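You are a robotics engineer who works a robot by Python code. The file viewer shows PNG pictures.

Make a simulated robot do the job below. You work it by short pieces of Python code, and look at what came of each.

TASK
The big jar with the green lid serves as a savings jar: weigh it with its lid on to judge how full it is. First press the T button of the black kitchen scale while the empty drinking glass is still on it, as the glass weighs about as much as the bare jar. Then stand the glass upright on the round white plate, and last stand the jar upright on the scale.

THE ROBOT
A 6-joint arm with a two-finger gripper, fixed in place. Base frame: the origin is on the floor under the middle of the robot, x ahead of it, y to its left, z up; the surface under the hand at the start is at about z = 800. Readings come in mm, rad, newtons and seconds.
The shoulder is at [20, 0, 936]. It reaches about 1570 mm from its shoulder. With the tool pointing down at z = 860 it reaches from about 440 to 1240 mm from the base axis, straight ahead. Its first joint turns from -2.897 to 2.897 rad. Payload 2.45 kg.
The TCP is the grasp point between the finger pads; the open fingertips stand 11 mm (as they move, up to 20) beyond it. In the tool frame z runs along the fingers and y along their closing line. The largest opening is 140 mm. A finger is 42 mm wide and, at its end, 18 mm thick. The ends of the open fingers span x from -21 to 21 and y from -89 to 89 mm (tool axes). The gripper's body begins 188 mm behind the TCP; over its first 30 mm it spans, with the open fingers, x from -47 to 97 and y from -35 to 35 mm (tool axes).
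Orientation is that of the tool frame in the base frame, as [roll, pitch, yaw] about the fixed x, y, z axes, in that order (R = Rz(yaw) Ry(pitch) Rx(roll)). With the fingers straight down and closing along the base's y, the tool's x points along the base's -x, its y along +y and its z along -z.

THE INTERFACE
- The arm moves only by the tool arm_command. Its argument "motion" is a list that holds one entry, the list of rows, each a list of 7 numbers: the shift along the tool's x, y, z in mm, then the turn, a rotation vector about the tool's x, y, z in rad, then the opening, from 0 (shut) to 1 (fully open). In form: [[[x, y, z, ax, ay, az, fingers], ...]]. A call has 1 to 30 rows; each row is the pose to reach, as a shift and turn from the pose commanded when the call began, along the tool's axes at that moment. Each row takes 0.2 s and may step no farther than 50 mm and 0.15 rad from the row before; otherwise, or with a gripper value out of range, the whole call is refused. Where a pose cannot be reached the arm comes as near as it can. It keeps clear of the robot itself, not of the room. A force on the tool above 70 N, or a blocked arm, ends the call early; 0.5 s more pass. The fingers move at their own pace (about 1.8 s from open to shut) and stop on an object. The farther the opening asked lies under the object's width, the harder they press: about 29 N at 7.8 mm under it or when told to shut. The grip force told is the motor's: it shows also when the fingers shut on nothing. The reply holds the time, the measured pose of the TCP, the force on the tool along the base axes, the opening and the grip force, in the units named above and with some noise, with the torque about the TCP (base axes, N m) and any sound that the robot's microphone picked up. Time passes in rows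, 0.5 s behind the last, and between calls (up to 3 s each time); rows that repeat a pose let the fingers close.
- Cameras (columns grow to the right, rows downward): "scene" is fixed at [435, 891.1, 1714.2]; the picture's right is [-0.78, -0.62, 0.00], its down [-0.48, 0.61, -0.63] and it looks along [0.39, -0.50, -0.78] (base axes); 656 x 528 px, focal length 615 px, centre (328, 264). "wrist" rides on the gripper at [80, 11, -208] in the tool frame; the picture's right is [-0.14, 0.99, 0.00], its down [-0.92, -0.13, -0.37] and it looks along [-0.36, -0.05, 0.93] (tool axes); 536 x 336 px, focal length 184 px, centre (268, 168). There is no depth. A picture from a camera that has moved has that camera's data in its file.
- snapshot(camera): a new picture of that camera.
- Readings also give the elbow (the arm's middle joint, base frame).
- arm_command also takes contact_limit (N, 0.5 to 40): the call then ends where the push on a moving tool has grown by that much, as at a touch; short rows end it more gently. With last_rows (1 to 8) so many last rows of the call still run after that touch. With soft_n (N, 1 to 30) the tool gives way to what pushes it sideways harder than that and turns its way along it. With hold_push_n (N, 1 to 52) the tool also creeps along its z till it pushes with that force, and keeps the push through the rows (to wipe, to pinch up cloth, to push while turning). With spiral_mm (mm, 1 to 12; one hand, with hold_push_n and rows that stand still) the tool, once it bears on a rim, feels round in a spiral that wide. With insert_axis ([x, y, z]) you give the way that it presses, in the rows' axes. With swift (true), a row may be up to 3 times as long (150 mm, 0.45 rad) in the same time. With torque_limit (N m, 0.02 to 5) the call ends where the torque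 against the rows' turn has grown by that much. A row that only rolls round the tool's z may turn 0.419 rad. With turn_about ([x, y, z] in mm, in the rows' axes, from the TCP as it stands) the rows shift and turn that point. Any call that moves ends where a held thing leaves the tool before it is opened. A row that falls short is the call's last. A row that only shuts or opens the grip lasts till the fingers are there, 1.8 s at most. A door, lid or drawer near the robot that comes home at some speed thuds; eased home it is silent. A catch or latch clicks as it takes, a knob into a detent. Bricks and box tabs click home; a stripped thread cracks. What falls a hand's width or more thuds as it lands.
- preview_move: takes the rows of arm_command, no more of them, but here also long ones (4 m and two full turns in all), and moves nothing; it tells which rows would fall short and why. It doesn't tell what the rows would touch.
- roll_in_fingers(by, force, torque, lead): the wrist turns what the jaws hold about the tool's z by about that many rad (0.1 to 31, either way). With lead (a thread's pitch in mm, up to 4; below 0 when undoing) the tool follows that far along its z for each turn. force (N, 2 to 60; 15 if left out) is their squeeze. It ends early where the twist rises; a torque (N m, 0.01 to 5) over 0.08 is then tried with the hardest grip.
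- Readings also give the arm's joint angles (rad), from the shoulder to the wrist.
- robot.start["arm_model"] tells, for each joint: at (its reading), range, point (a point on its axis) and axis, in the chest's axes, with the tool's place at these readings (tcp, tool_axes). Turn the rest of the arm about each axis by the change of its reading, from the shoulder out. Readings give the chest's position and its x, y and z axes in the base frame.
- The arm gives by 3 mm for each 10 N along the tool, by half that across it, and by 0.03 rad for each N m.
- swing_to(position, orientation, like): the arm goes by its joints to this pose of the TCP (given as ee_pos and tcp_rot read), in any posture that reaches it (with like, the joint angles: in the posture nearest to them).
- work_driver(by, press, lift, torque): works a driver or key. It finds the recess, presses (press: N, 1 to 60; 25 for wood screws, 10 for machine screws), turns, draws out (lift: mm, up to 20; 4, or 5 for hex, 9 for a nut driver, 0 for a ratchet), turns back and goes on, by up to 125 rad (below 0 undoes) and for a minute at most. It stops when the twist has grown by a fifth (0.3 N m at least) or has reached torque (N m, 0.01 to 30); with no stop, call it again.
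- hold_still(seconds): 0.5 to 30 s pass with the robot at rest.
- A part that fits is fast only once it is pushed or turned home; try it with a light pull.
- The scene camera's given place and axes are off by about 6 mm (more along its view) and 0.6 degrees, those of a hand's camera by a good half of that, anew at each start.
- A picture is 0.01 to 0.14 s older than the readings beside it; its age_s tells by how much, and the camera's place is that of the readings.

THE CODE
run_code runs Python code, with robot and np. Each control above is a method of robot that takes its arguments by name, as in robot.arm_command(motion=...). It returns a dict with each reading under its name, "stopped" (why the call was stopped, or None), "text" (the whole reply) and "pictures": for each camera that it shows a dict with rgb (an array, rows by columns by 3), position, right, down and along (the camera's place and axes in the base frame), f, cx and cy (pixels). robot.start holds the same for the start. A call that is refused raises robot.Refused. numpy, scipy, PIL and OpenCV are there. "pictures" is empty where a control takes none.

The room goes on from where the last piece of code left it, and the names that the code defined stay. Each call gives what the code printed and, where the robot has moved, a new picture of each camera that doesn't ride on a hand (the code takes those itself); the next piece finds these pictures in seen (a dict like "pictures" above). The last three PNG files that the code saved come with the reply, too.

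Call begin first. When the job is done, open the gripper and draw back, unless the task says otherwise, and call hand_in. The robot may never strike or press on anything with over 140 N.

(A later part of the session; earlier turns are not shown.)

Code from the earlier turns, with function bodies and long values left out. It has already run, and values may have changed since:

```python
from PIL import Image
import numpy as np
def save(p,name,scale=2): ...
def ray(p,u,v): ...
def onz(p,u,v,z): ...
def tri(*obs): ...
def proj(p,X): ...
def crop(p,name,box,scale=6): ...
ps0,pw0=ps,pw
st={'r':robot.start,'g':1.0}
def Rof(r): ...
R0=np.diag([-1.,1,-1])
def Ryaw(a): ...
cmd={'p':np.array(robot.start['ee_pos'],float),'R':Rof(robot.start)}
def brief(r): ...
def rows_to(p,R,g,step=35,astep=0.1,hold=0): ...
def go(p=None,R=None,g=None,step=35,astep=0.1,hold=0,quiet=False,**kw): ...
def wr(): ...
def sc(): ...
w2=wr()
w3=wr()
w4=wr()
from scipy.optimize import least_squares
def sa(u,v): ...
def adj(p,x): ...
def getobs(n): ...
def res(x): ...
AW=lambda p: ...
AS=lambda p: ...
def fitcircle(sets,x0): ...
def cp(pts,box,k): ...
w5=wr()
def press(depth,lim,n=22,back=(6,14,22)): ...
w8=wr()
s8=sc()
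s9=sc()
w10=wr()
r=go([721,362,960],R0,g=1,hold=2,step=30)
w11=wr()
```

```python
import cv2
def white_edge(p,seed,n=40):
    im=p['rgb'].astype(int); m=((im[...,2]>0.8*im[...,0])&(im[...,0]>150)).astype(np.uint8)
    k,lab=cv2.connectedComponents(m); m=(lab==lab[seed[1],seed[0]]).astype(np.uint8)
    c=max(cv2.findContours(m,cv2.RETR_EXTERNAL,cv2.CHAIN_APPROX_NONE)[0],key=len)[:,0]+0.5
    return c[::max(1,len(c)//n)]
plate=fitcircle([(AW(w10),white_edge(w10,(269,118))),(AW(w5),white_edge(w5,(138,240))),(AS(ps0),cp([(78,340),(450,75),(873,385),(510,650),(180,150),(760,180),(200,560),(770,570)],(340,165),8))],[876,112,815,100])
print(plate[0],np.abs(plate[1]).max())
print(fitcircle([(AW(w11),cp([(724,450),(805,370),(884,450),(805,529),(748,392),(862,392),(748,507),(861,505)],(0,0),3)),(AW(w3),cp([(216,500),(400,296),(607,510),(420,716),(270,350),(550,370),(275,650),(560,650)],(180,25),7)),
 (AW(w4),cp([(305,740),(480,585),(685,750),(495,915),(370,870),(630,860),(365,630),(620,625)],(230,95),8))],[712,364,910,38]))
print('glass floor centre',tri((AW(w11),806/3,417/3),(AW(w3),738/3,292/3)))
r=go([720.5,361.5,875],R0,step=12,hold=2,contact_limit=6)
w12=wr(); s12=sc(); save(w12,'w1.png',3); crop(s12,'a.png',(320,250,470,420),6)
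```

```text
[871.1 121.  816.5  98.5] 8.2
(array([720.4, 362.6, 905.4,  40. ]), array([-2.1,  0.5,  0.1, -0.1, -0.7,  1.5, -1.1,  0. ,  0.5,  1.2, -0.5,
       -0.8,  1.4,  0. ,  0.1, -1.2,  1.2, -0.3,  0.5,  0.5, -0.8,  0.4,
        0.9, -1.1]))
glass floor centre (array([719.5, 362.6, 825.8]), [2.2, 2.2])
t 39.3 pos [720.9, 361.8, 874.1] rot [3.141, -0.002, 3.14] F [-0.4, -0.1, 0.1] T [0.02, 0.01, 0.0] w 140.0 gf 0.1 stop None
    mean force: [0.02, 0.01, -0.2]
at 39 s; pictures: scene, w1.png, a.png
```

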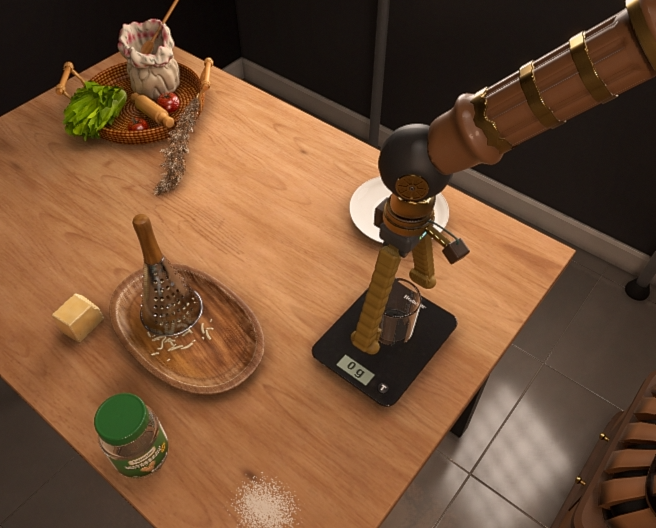

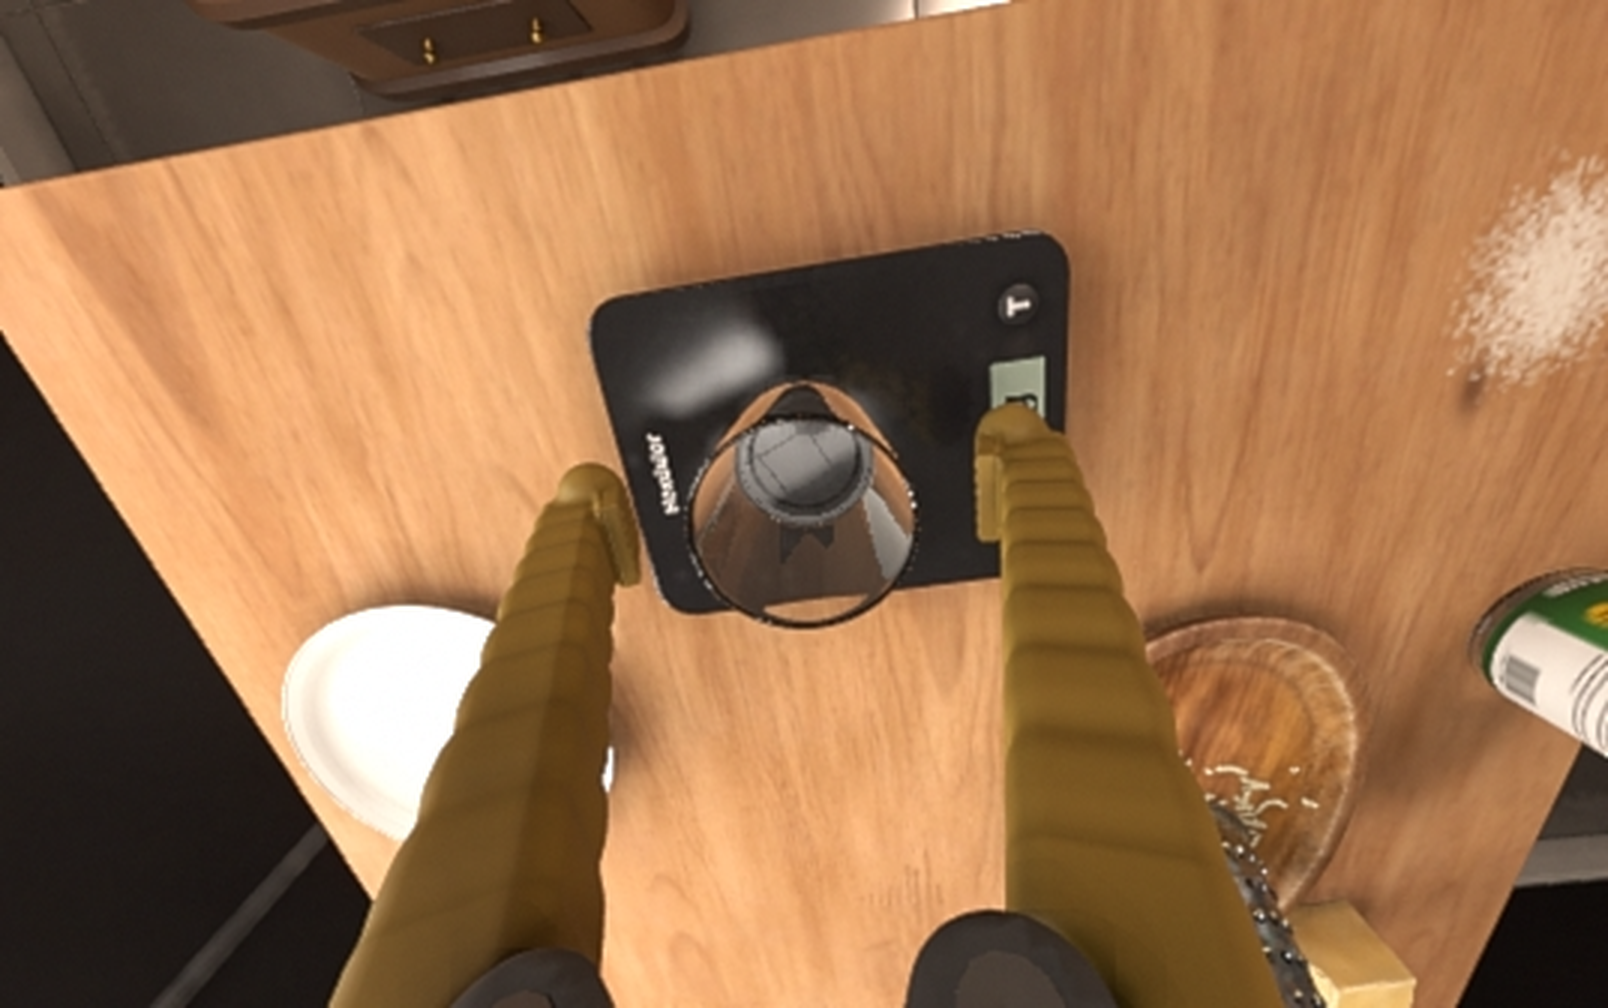

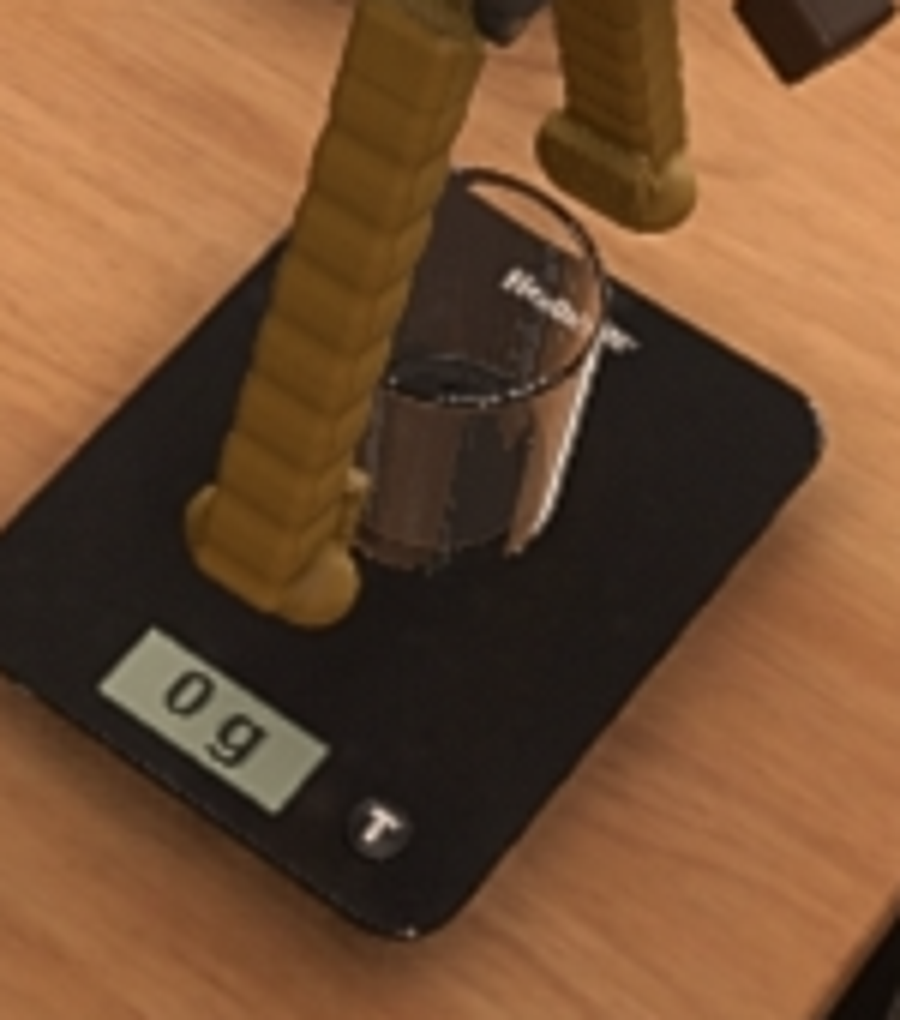

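```python
r=go(g=88/140,hold=3)
r=go(g=72/140,hold=4)
w13=wr(); save(w13,'w1.png',3)
```

```text
t 41.1 pos [721.2, 362.0, 874.2] rot [3.141, -0.002, 3.14] F [0.4, 0.1, 0.4] T [-0.01, 0.03, 0.01] w 88.1 gf 0.0 stop None
    mean force: [-0.03, -0.02, -0.06]
t 42.9 pos [721.3, 362.0, 873.9] rot [3.141, -0.002, 3.14] F [-0.4, 0.9, -0.6] T [0.03, 0.0, 0.0] w 83.8 gf 28.9 stop None
    mean force: [-0.02, -0.27, -0.05]
at 43 s; pictures: scene, w1.png
```

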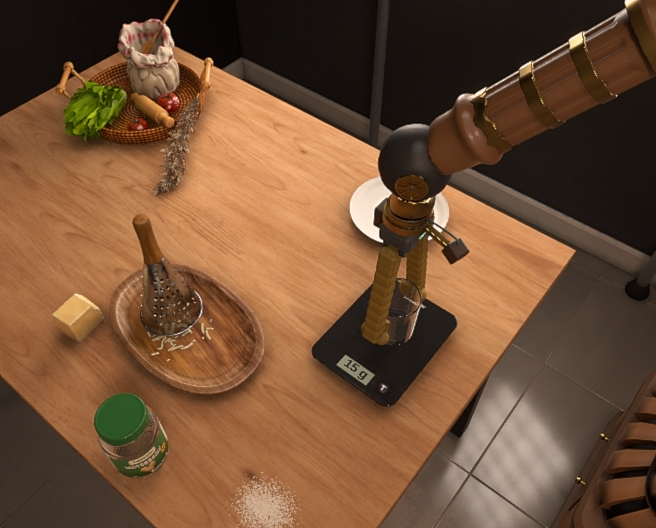

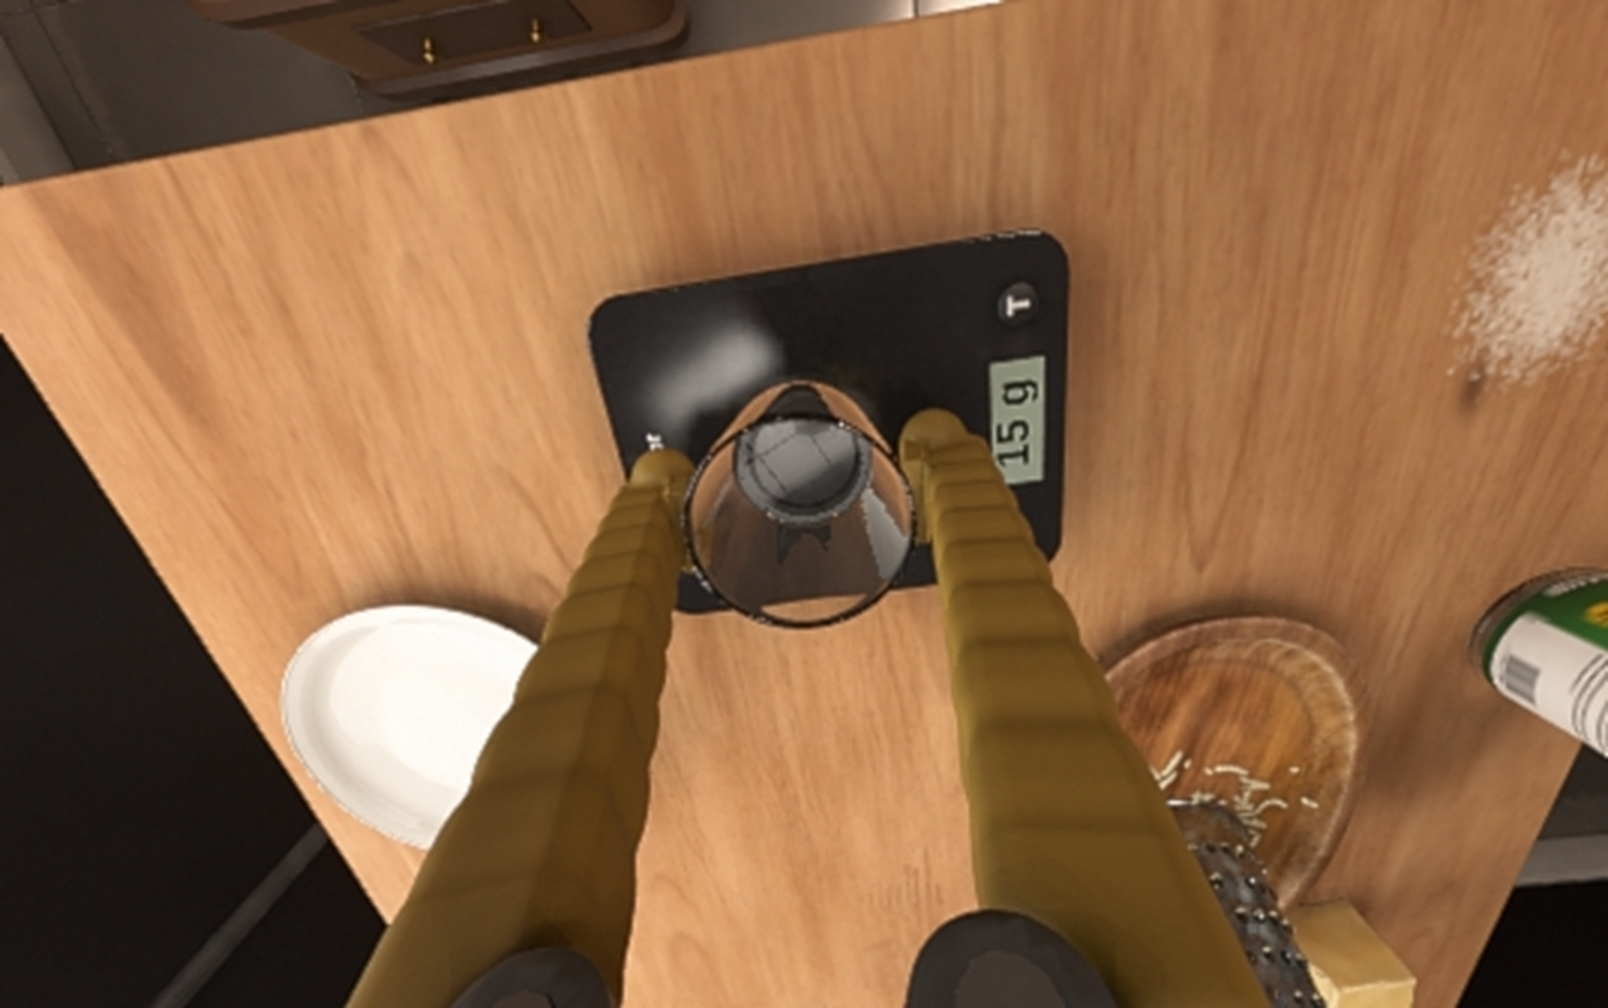

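```python
r=go(cmd['p']+[0,0,15],step=5,hold=1)
r=go(cmd['p']+[0,0,55],step=15,hold=4)
w14=wr(); s14=sc(); save(w14,'w1.png',3); crop(s14,'a.png',(320,230,470,420),5)
for nm,p,pts in [('w10',AW(w10),white_edge(w10,(269,118))),('w5',AW(w5),white_edge(w5,(138,240))),('s',AS(ps0),cp([(78,340),(450,75),(873,385),(510,650),(180,150),(760,180),(200,560),(770,570)],(340,165),8))]:
    for z in (812,820):
        P=np.array([onz(p,u,v,z) for u,v in pts])
        s_=least_squares(lambda x:np.hypot(P[:,0]-x[0],P[:,1]-x[1])-x[2],[870,120,100],loss='soft_l1'); print(nm,z,s_.x.round(1),np.abs(s_.fun).max().round(1))
```

```text
t 44.2 pos [720.8, 361.9, 889.9] rot [-3.14, -0.002, 3.14] F [0.5, 0.9, -2.8] T [-0.02, -0.02, -0.03] w 83.8 gf 29.0 stop None
t 45.8 pos [720.7, 362.3, 946.3] rot [-3.14, -0.002, 3.14] F [-0.8, 0.1, -2.6] T [-0.02, -0.01, 0.0] w 83.8 gf 28.8 stop None
    mean force: [-0.15, -0.06, -2.14]
w10 812 [871.4 121.  100.2] 1.3
w10 820 [870.3 121.1  98. ] 1.3
w5 812 [875.2 116.9  99.2] 8.4
w5 820 [868.7 125.1  96.9] 8.2
s 812 [875.3 115.9 101.4] 1.4
s 820 [871.4 122.8 100.5] 1.3
at 46 s; pictures: scene, w1.png, a.png
```

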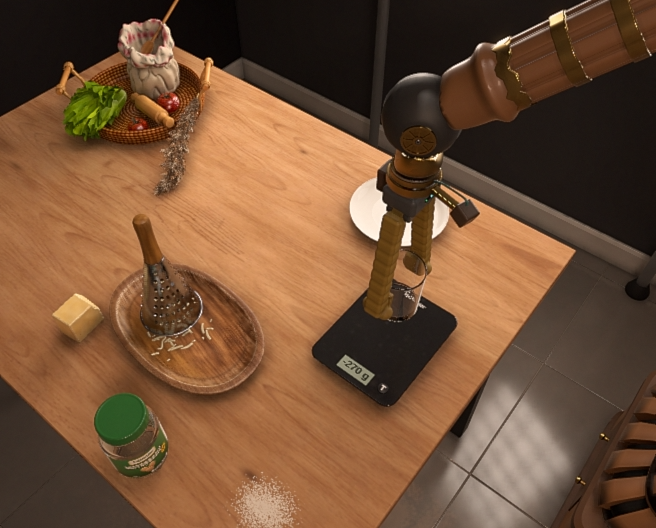

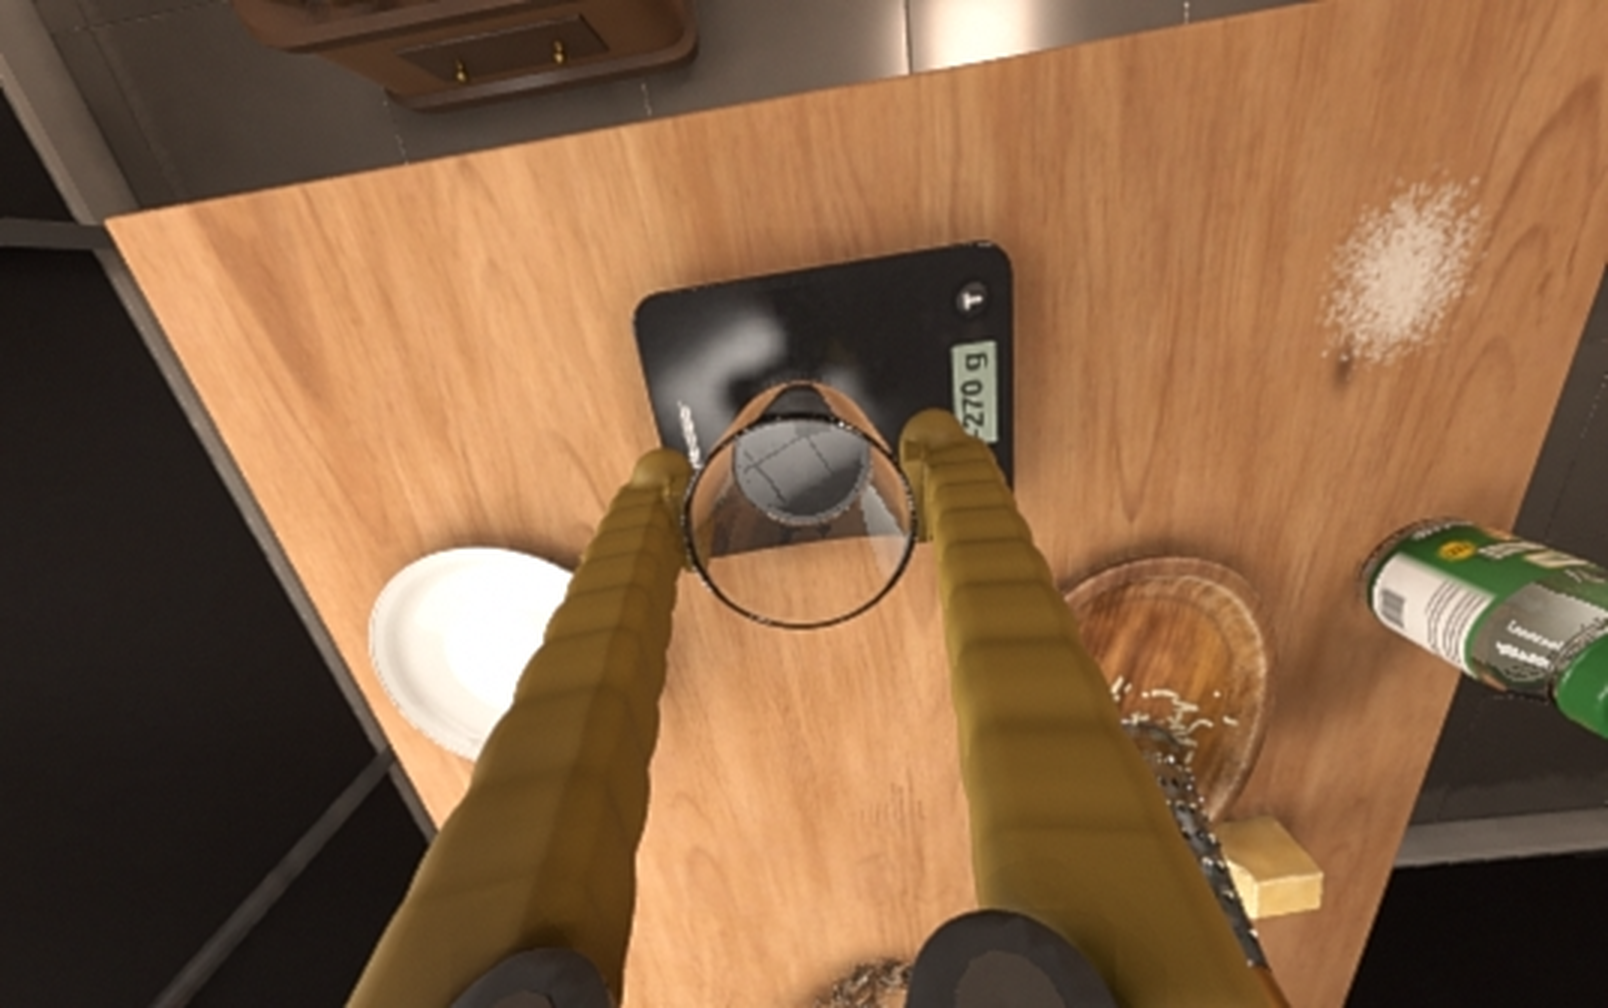

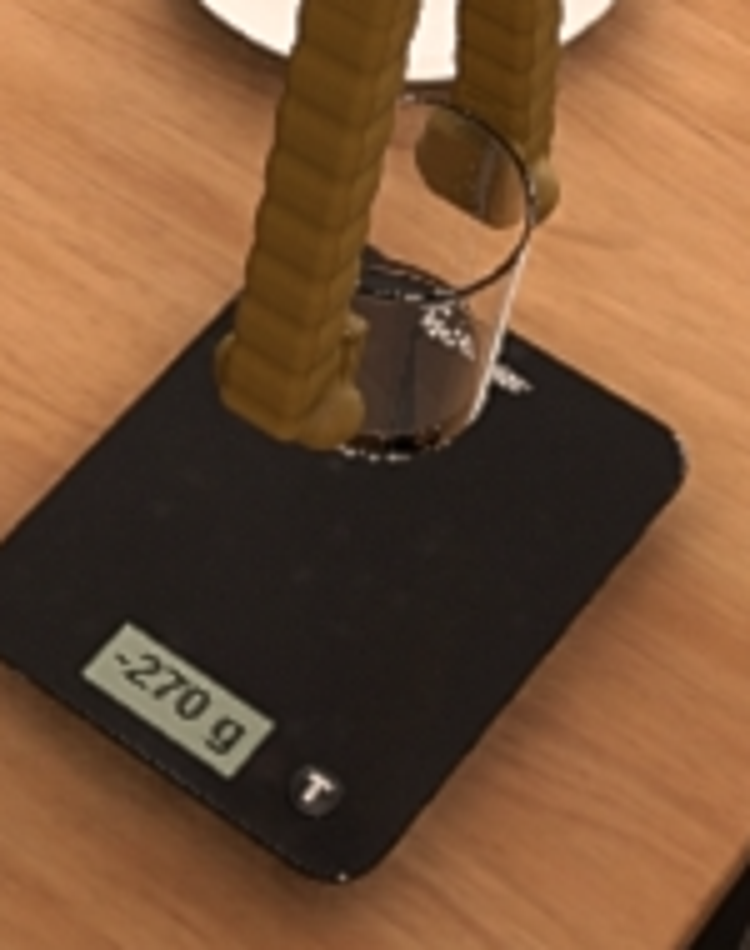

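```python
r=go([871.5,121,945],step=20,hold=2)
r=go([871.5,121,888],step=12,hold=3)
w15=wr(); save(w15,'w1.png',3)
r=go([871.5,121,853],step=1.3,contact_limit=3)
r=robot.hold_still(seconds=0.7); brief(r)
s16=sc(); crop(s16,'a.png',(335,140,465,260),7)
```

```text
t 49.3 pos [872.6, 122.6, 943.4] rot [-3.14, -0.002, 3.14] F [0.8, 0.3, -1.9] T [0.01, 0.01, -0.03] w 83.8 gf 28.7 stop None
    mean force: [0.17, -0.68, -3.16]
t 51.0 pos [869.6, 122.4, 887.8] rot [-3.14, -0.002, 3.14] F [0.1, -0.1, -1.9] T [-0.02, -0.02, 0.02] w 83.8 gf 29.0 stop None
    mean force: [0.23, 0.01, -2.99]
t 55.9 pos [870.7, 121.3, 861.4] rot [3.141, -0.002, 3.14] F [-0.7, -0.2, -2.0] T [0.01, -0.01, 0.02] w 83.8 gf 29.4 stop stopped in row 22: the force on the tool changed by as much as was asked; the commanded pose now lies on the row's line, as far along as the tool got
    stopped in row 22: the force on the tool changed by as much as was asked; the commanded pose now lies on the row's line, as far along as the tool got
t 56.6 pos [870.7, 121.3, 861.4] rot [3.141, -0.002, 3.14] F [0.3, -1.1, -2.1] T [0.03, -0.01, -0.03] w 83.8 gf 29.1 stop None
    mean force: [-0.08, -0.16, -1.79]
at 57 s; pictures: scene, w1.png, a.png
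```

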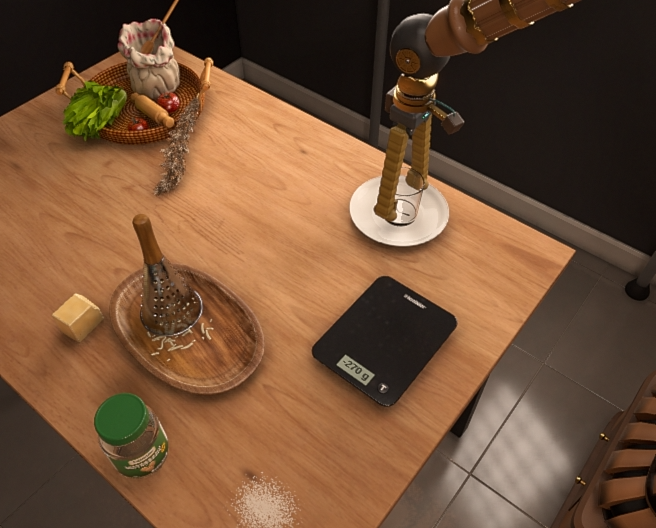

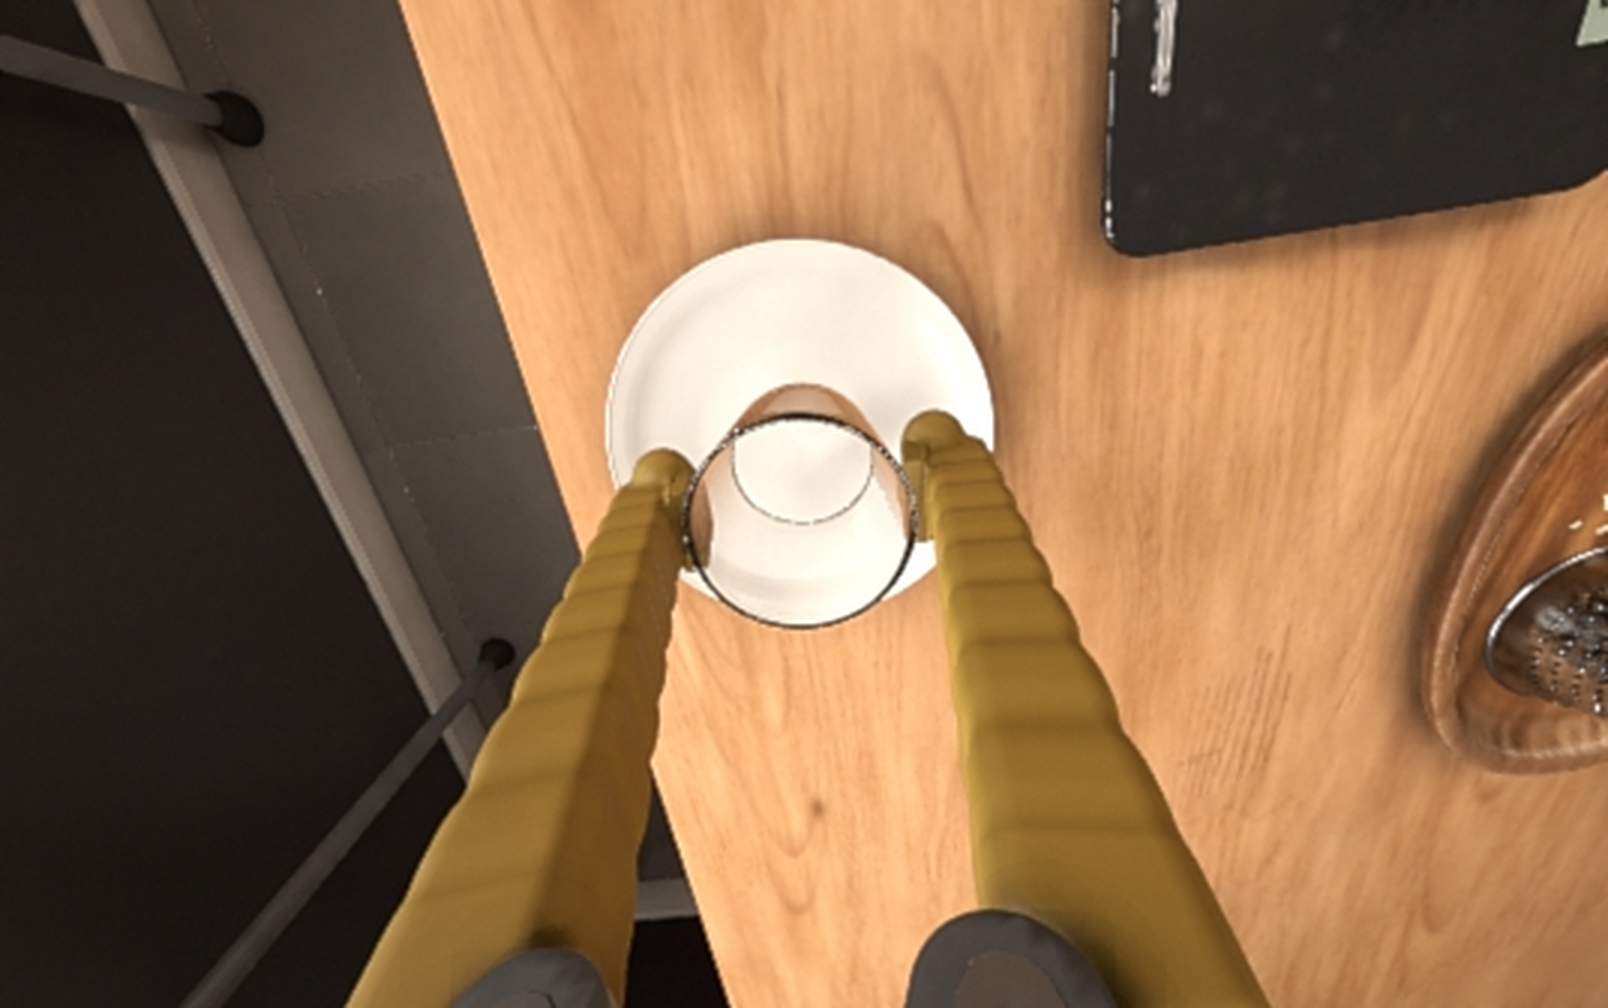

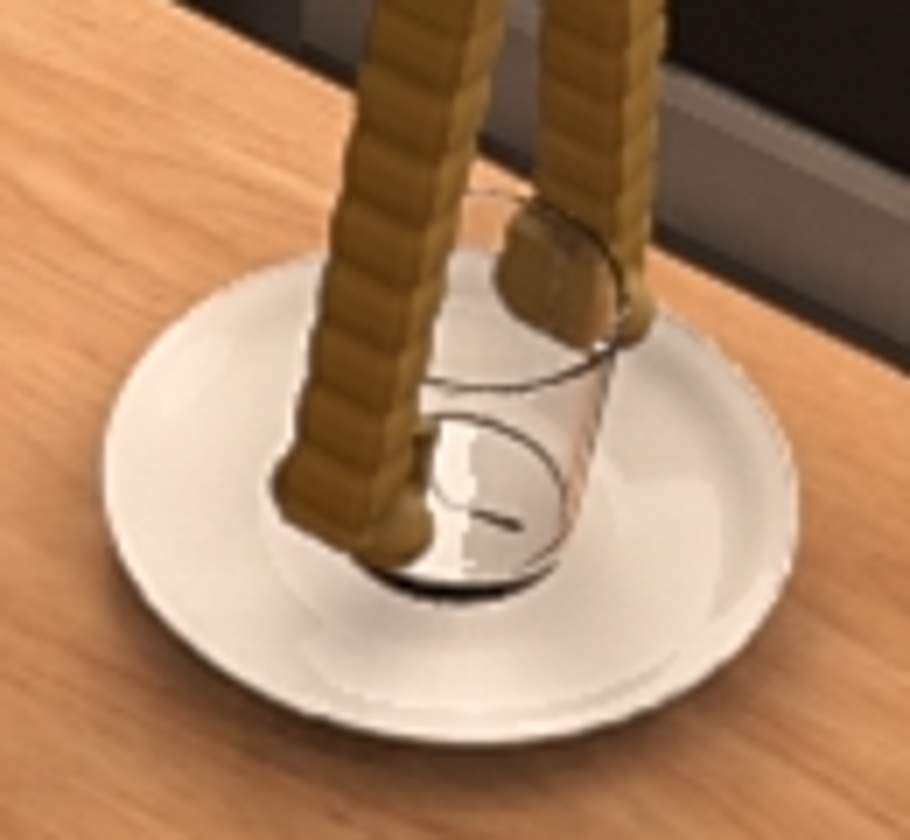

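```python
r=go(cmd['p']+[0,0,-0.8],hold=4)
```

```text
t 57.7 pos [870.7, 121.3, 861.4] rot [3.141, -0.002, 3.14] F [-0.2, 0.6, -2.8] T [-0.01, 0.0, 0.02] w 83.8 gf 28.9 stop None
    mean force: [-0.18, -0.52, -1.93]
at 58 s; pictures: scene
```

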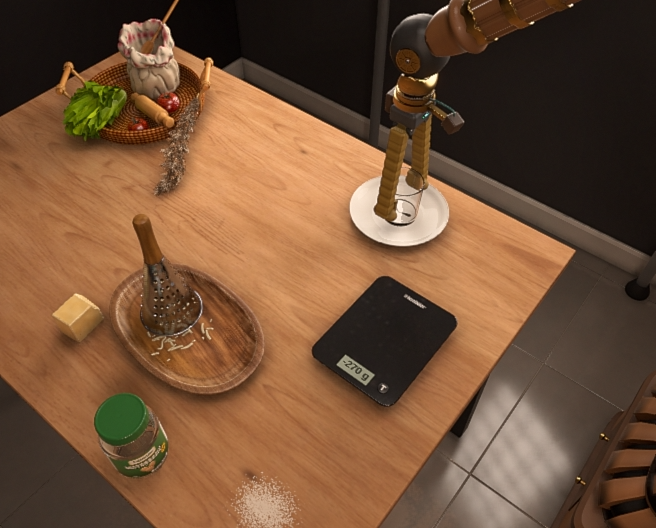

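```python
for i in range(4):
    r=go(cmd['p']+[0,0,-0.8],hold=4)
    if r['mean force'][2]>-0.5: break
```

```text
t 58.8 pos [870.8, 121.4, 861.3] rot [3.141, -0.002, 3.14] F [-0.6, 0.8, 0.5] T [0.0, 0.0, 0.02] w 83.8 gf 29.2 stop None
    mean force: [-0.53, -0.31, 0.89]
at 59 s; pictures: scene
```

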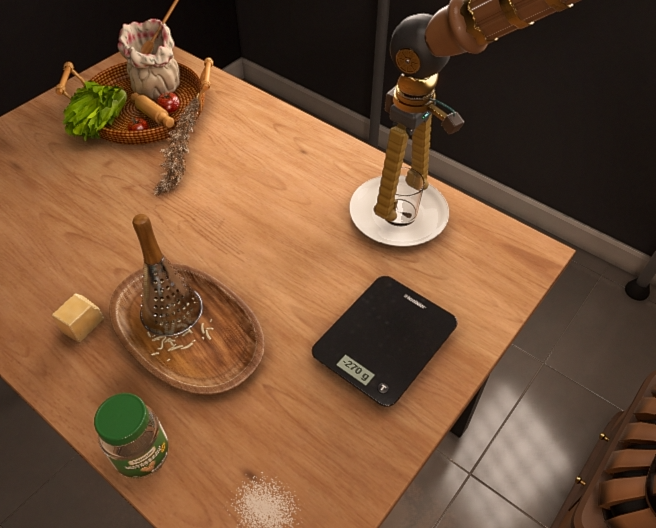

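```python
r=go(g=95/140,hold=2)
r=go(g=1,hold=2)
r=go(cmd['p']+[0,0,130],step=20,hold=2)
w17=wr(); s17=sc(); save(w17,'w1.png',3); crop(s17,'a.png',(335,140,465,260),7)
print('grater top',tri((AS(ps0),141,218),(AW(w3),2/3,945/3)), 'base',onz(AS(ps0),171,311,810))
```

```text
t 60.0 pos [870.4, 121.1, 859.2] rot [3.141, -0.002, 3.14] F [-0.6, 0.0, 0.4] T [-0.01, -0.05, 0.0] w 95.3 gf 0.0 stop None
    mean force: [-0.37, -0.12, 0.94]
t 61.6 pos [871.3, 120.7, 860.8] rot [-3.14, -0.002, 3.14] F [-0.3, 0.0, -0.1] T [-0.01, 0.02, -0.01] w 139.5 gf 0.1 stop None
    mean force: [0.02, 0.14, -0.21]
t 63.5 pos [870.7, 121.1, 990.1] rot [-3.14, -0.002, 3.14] F [-0.3, -0.4, 0.1] T [0.03, 0.02, 0.02] w 139.5 gf 0.1 stop None
    mean force: [0.05, 0.26, 0.72]
grater top (array([1056.5,  570.4, 1038.3]), [1.5, 1.5]) base [1049.70473342  577.26607753  810.        ]
at 64 s; pictures: scene, w1.png, a.png
```

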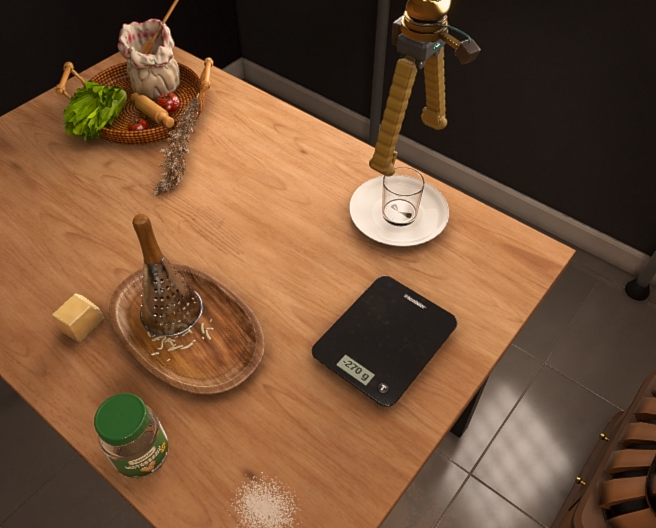

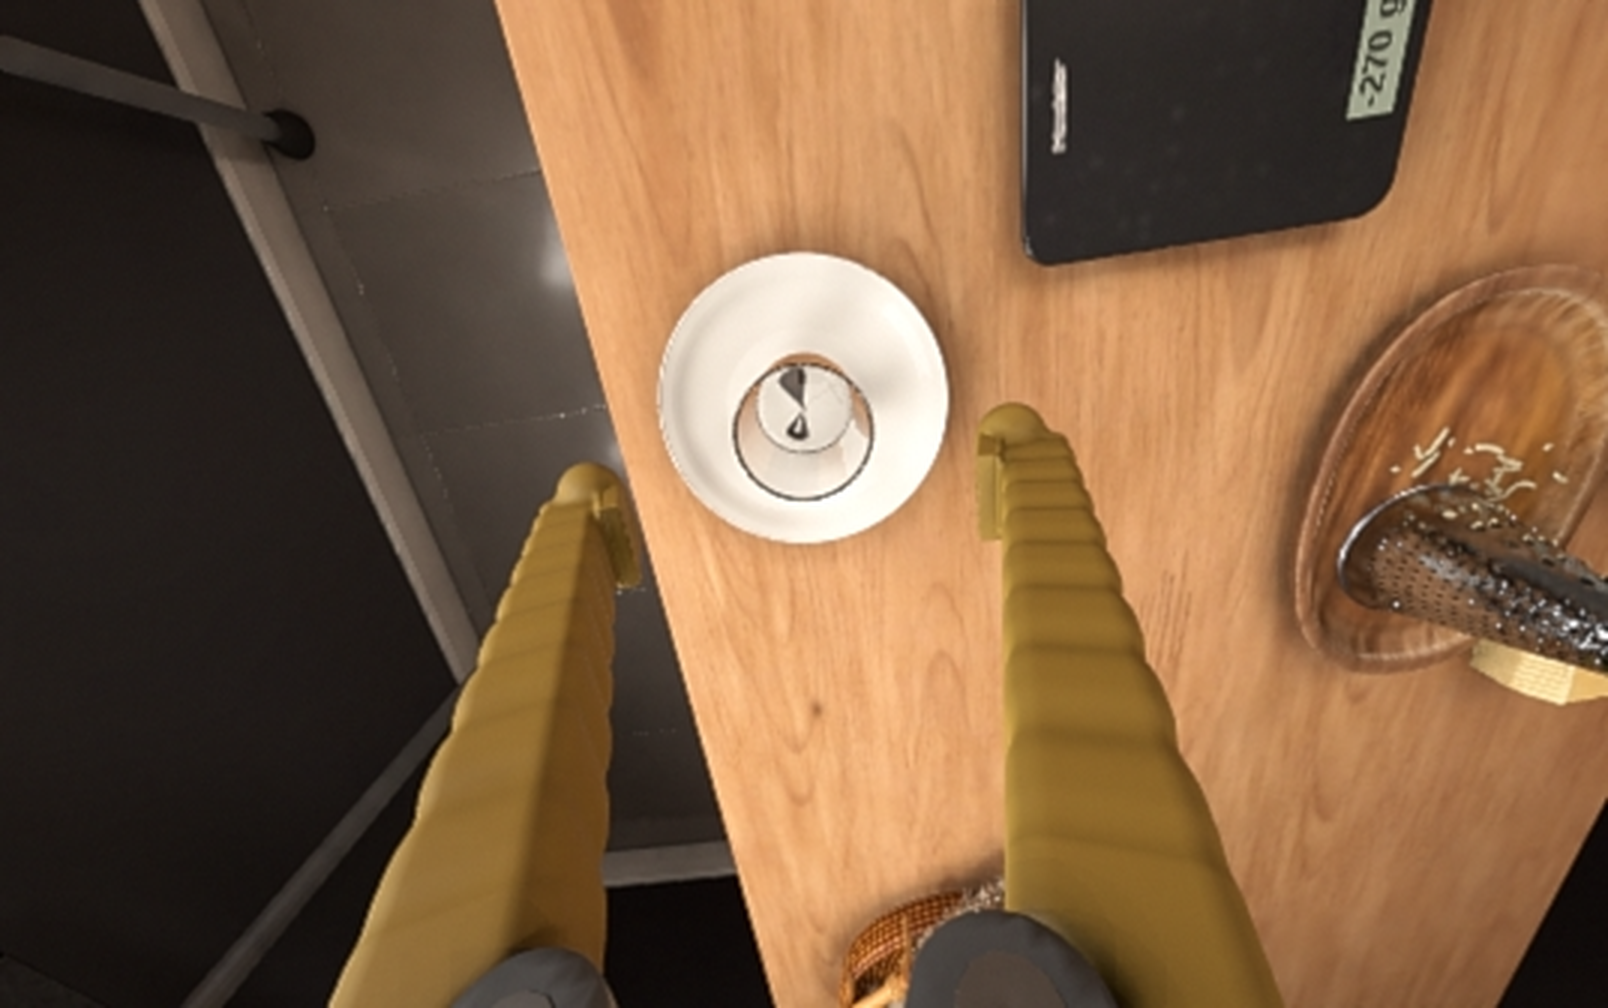

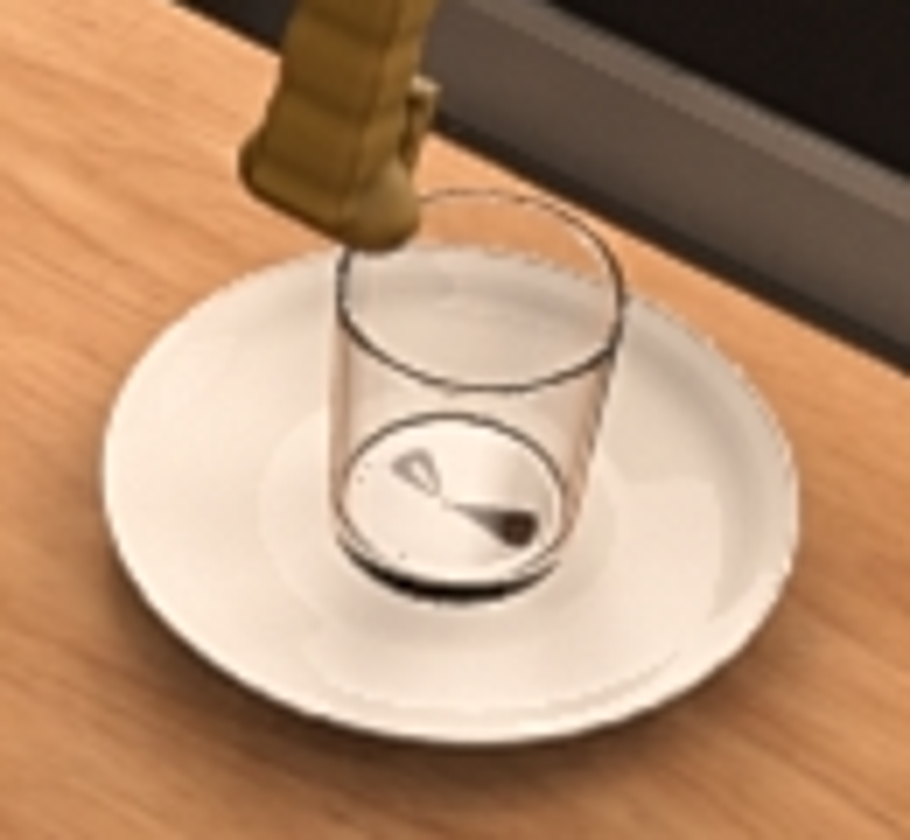

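```python
r=go([760,480,1010],R0,step=35)
rows=rows_to([895,780,1000],R0,1,step=60)+rows_to([895,780,860],R0,1,step=1000)
print(robot.preview_move(motion=[rows])['text'])
```

```text
t 66.2 pos [761.7, 480.4, 1010.9] rot [-3.135, 0.0, 3.14] F [-0.4, -0.5, -0.4] T [0.03, 0.03, 0.0] w 139.5 gf 0.0 stop None
every row is in reach
at 66 s; pictures: scene
```

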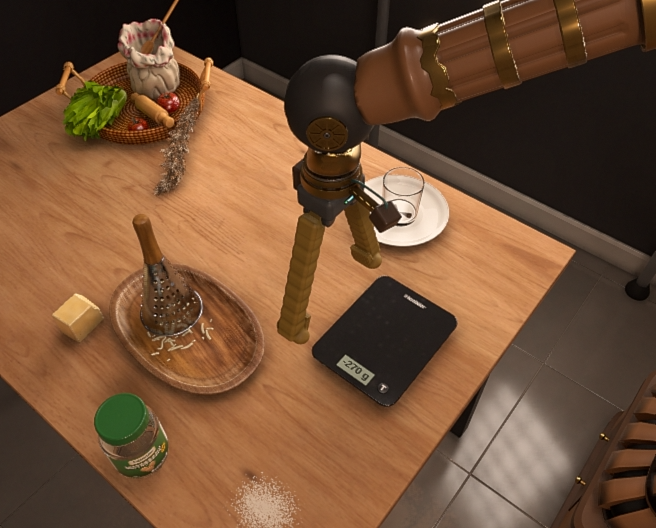

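```python
r=go([790,760,985],R0,step=30,hold=3)
w18=wr(); save(w18,'w1.png',3)
r=go([895,780,985],R0,step=20,hold=3); print(r['joint angles'])
w19=wr(); save(w19,'w2.png',3)
```

```text
t 68.9 pos [788.7, 759.7, 985.3] rot [-3.14, -0.001, 3.14] F [0.1, 0.4, -0.4] T [-0.01, 0.01, 0.02] w 139.5 gf 0.1 stop None
    mean force: [0.35, 0.49, -0.3]
t 70.8 pos [895.8, 781.4, 985.5] rot [-3.14, -0.001, 3.14] F [-0.3, -1.1, 0.4] T [0.03, 0.02, -0.01] w 139.5 gf 0.1 stop None
    mean force: [-0.07, 0.13, 0.57]
[-0.73, 1.021, 0.0, 0.555, 0.0, 1.567, 0.73]
at 71 s; pictures: scene, w1.png, w2.png
```

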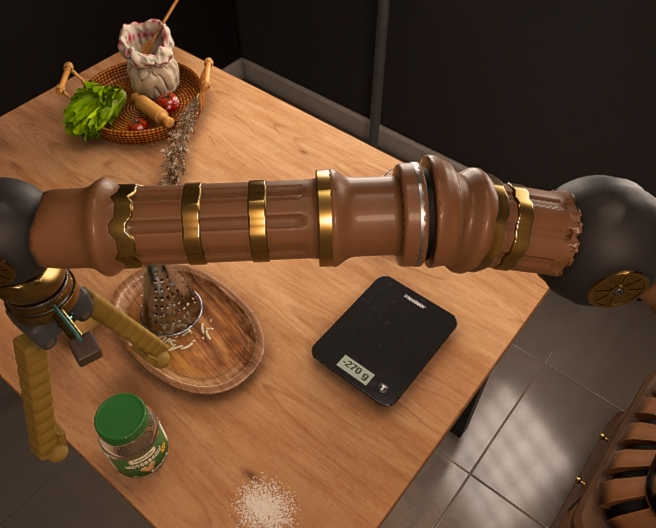

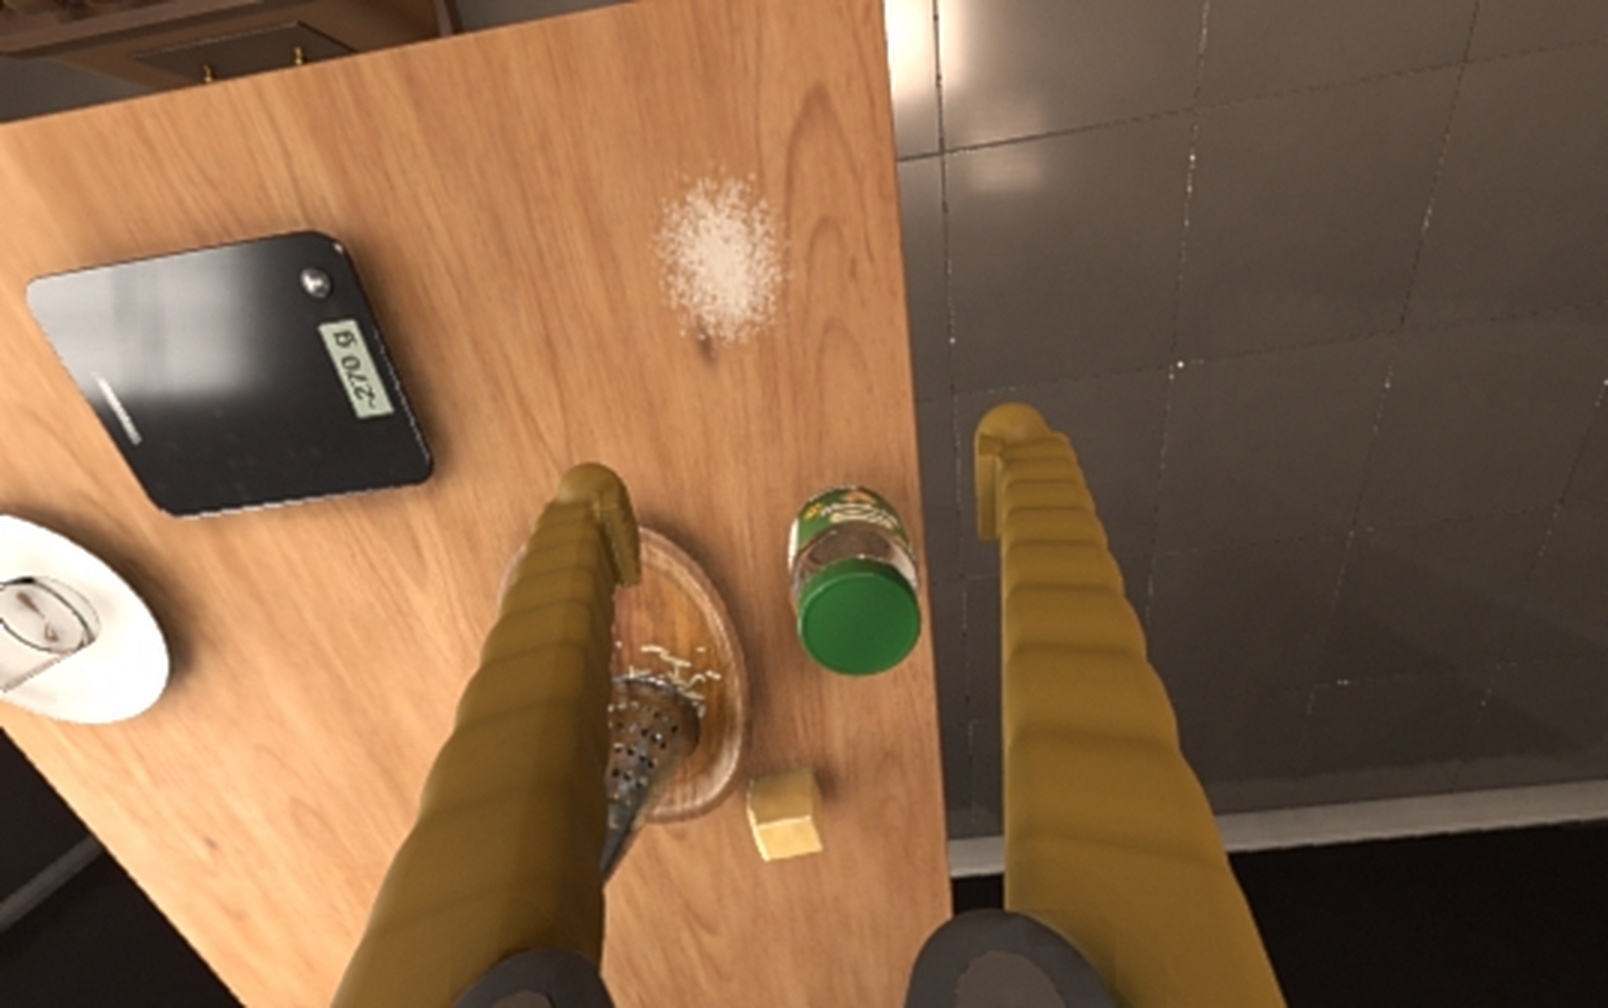

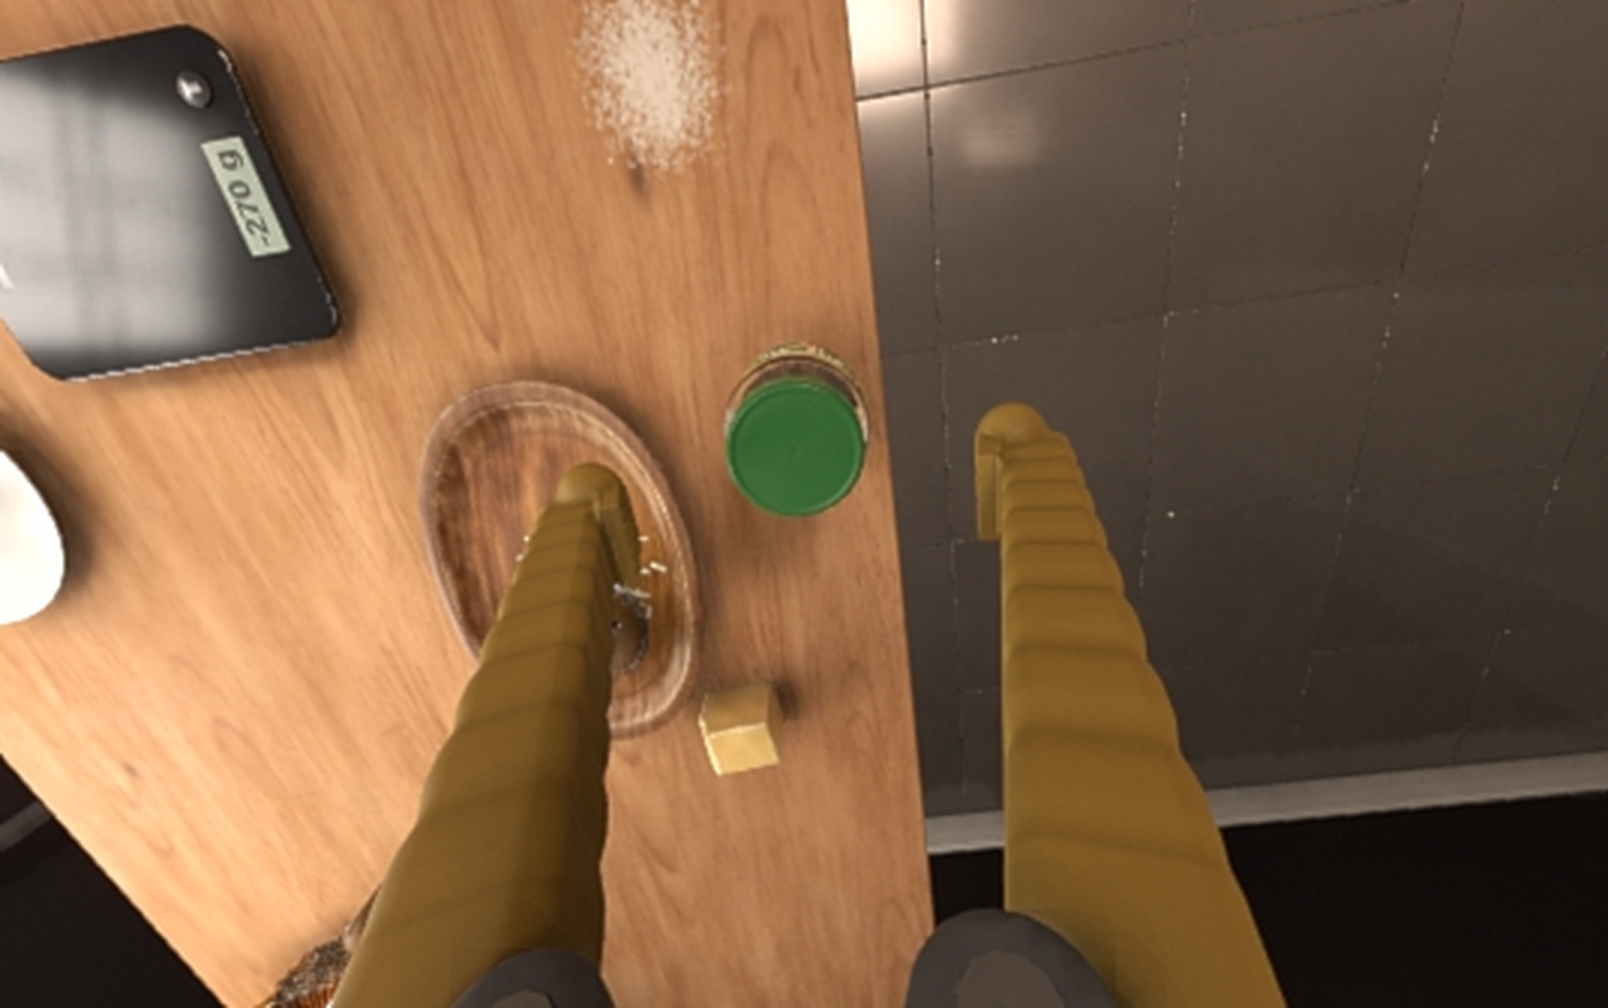

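```python
lid=fitcircle([(AW(w19),cp([(727,452),(796,517),(865,450),(796,384),(747,498),(846,497)],(0,0),3)),
 (AW(w18),cp([(799,622),(860,675),(920,620),(860,570),(817,660),(903,658)],(0,0),3)),
 (AS(ps0),cp([(170,360),(380,160),(533,270),(310,490),(240,220),(480,195),(460,420),(205,445)],(70,370),7))],[886,777,927,35])
print(lid)
print(tri((AW(w19),796/3,452/3),(AW(w18),860/3,625/3)))
from PIL import ImageDraw
def overlay(p,box,k,name,circles):
    im=Image.fromarray(p['rgb']).crop(box); im=im.resize((im.width*k,im.height*k),Image.BICUBIC); dr=ImageDraw.Draw(im)
    for (cx,cy,z,rr) in circles:
        pts=[tuple((proj(p,[cx+rr*np.cos(a),cy+rr*np.sin(a),z])-box[:2])*k) for a in np.linspace(0,2*np.pi,60)]
        dr.line(pts,fill=(0,255,255),width=1)
    im.save(name)
cx,cy=lid[0][:2]
C=[(cx,cy,lid[0][2],lid[0][3]),(cx,cy,885,41),(cx,cy,860,41),(cx,cy,803,41)]
overlay(AS(ps0),(80,380,190,490),8,'a.png',C); overlay(AW(w2),(385,195,515,295),8,'b.png',C); overlay(AW(w18),(245,150,325,235),10,'c.png',C)
```

```text
(array([896.4, 778.1, 920.1,  34.8]), array([ 1.9, -0.7, -0.9,  1.5,  1.1, -1.2,  0.9, -1. , -0.5,  2.5, -0.9,
       -1.2,  2.2,  0.6, -1.3,  0. ,  1.8, -2. , -3.8,  1.1]))
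(array([893.7, 777.5, 922.1]), [0.4, 0.4])
at 71 s; pictures: a.png, b.png, c.png
```

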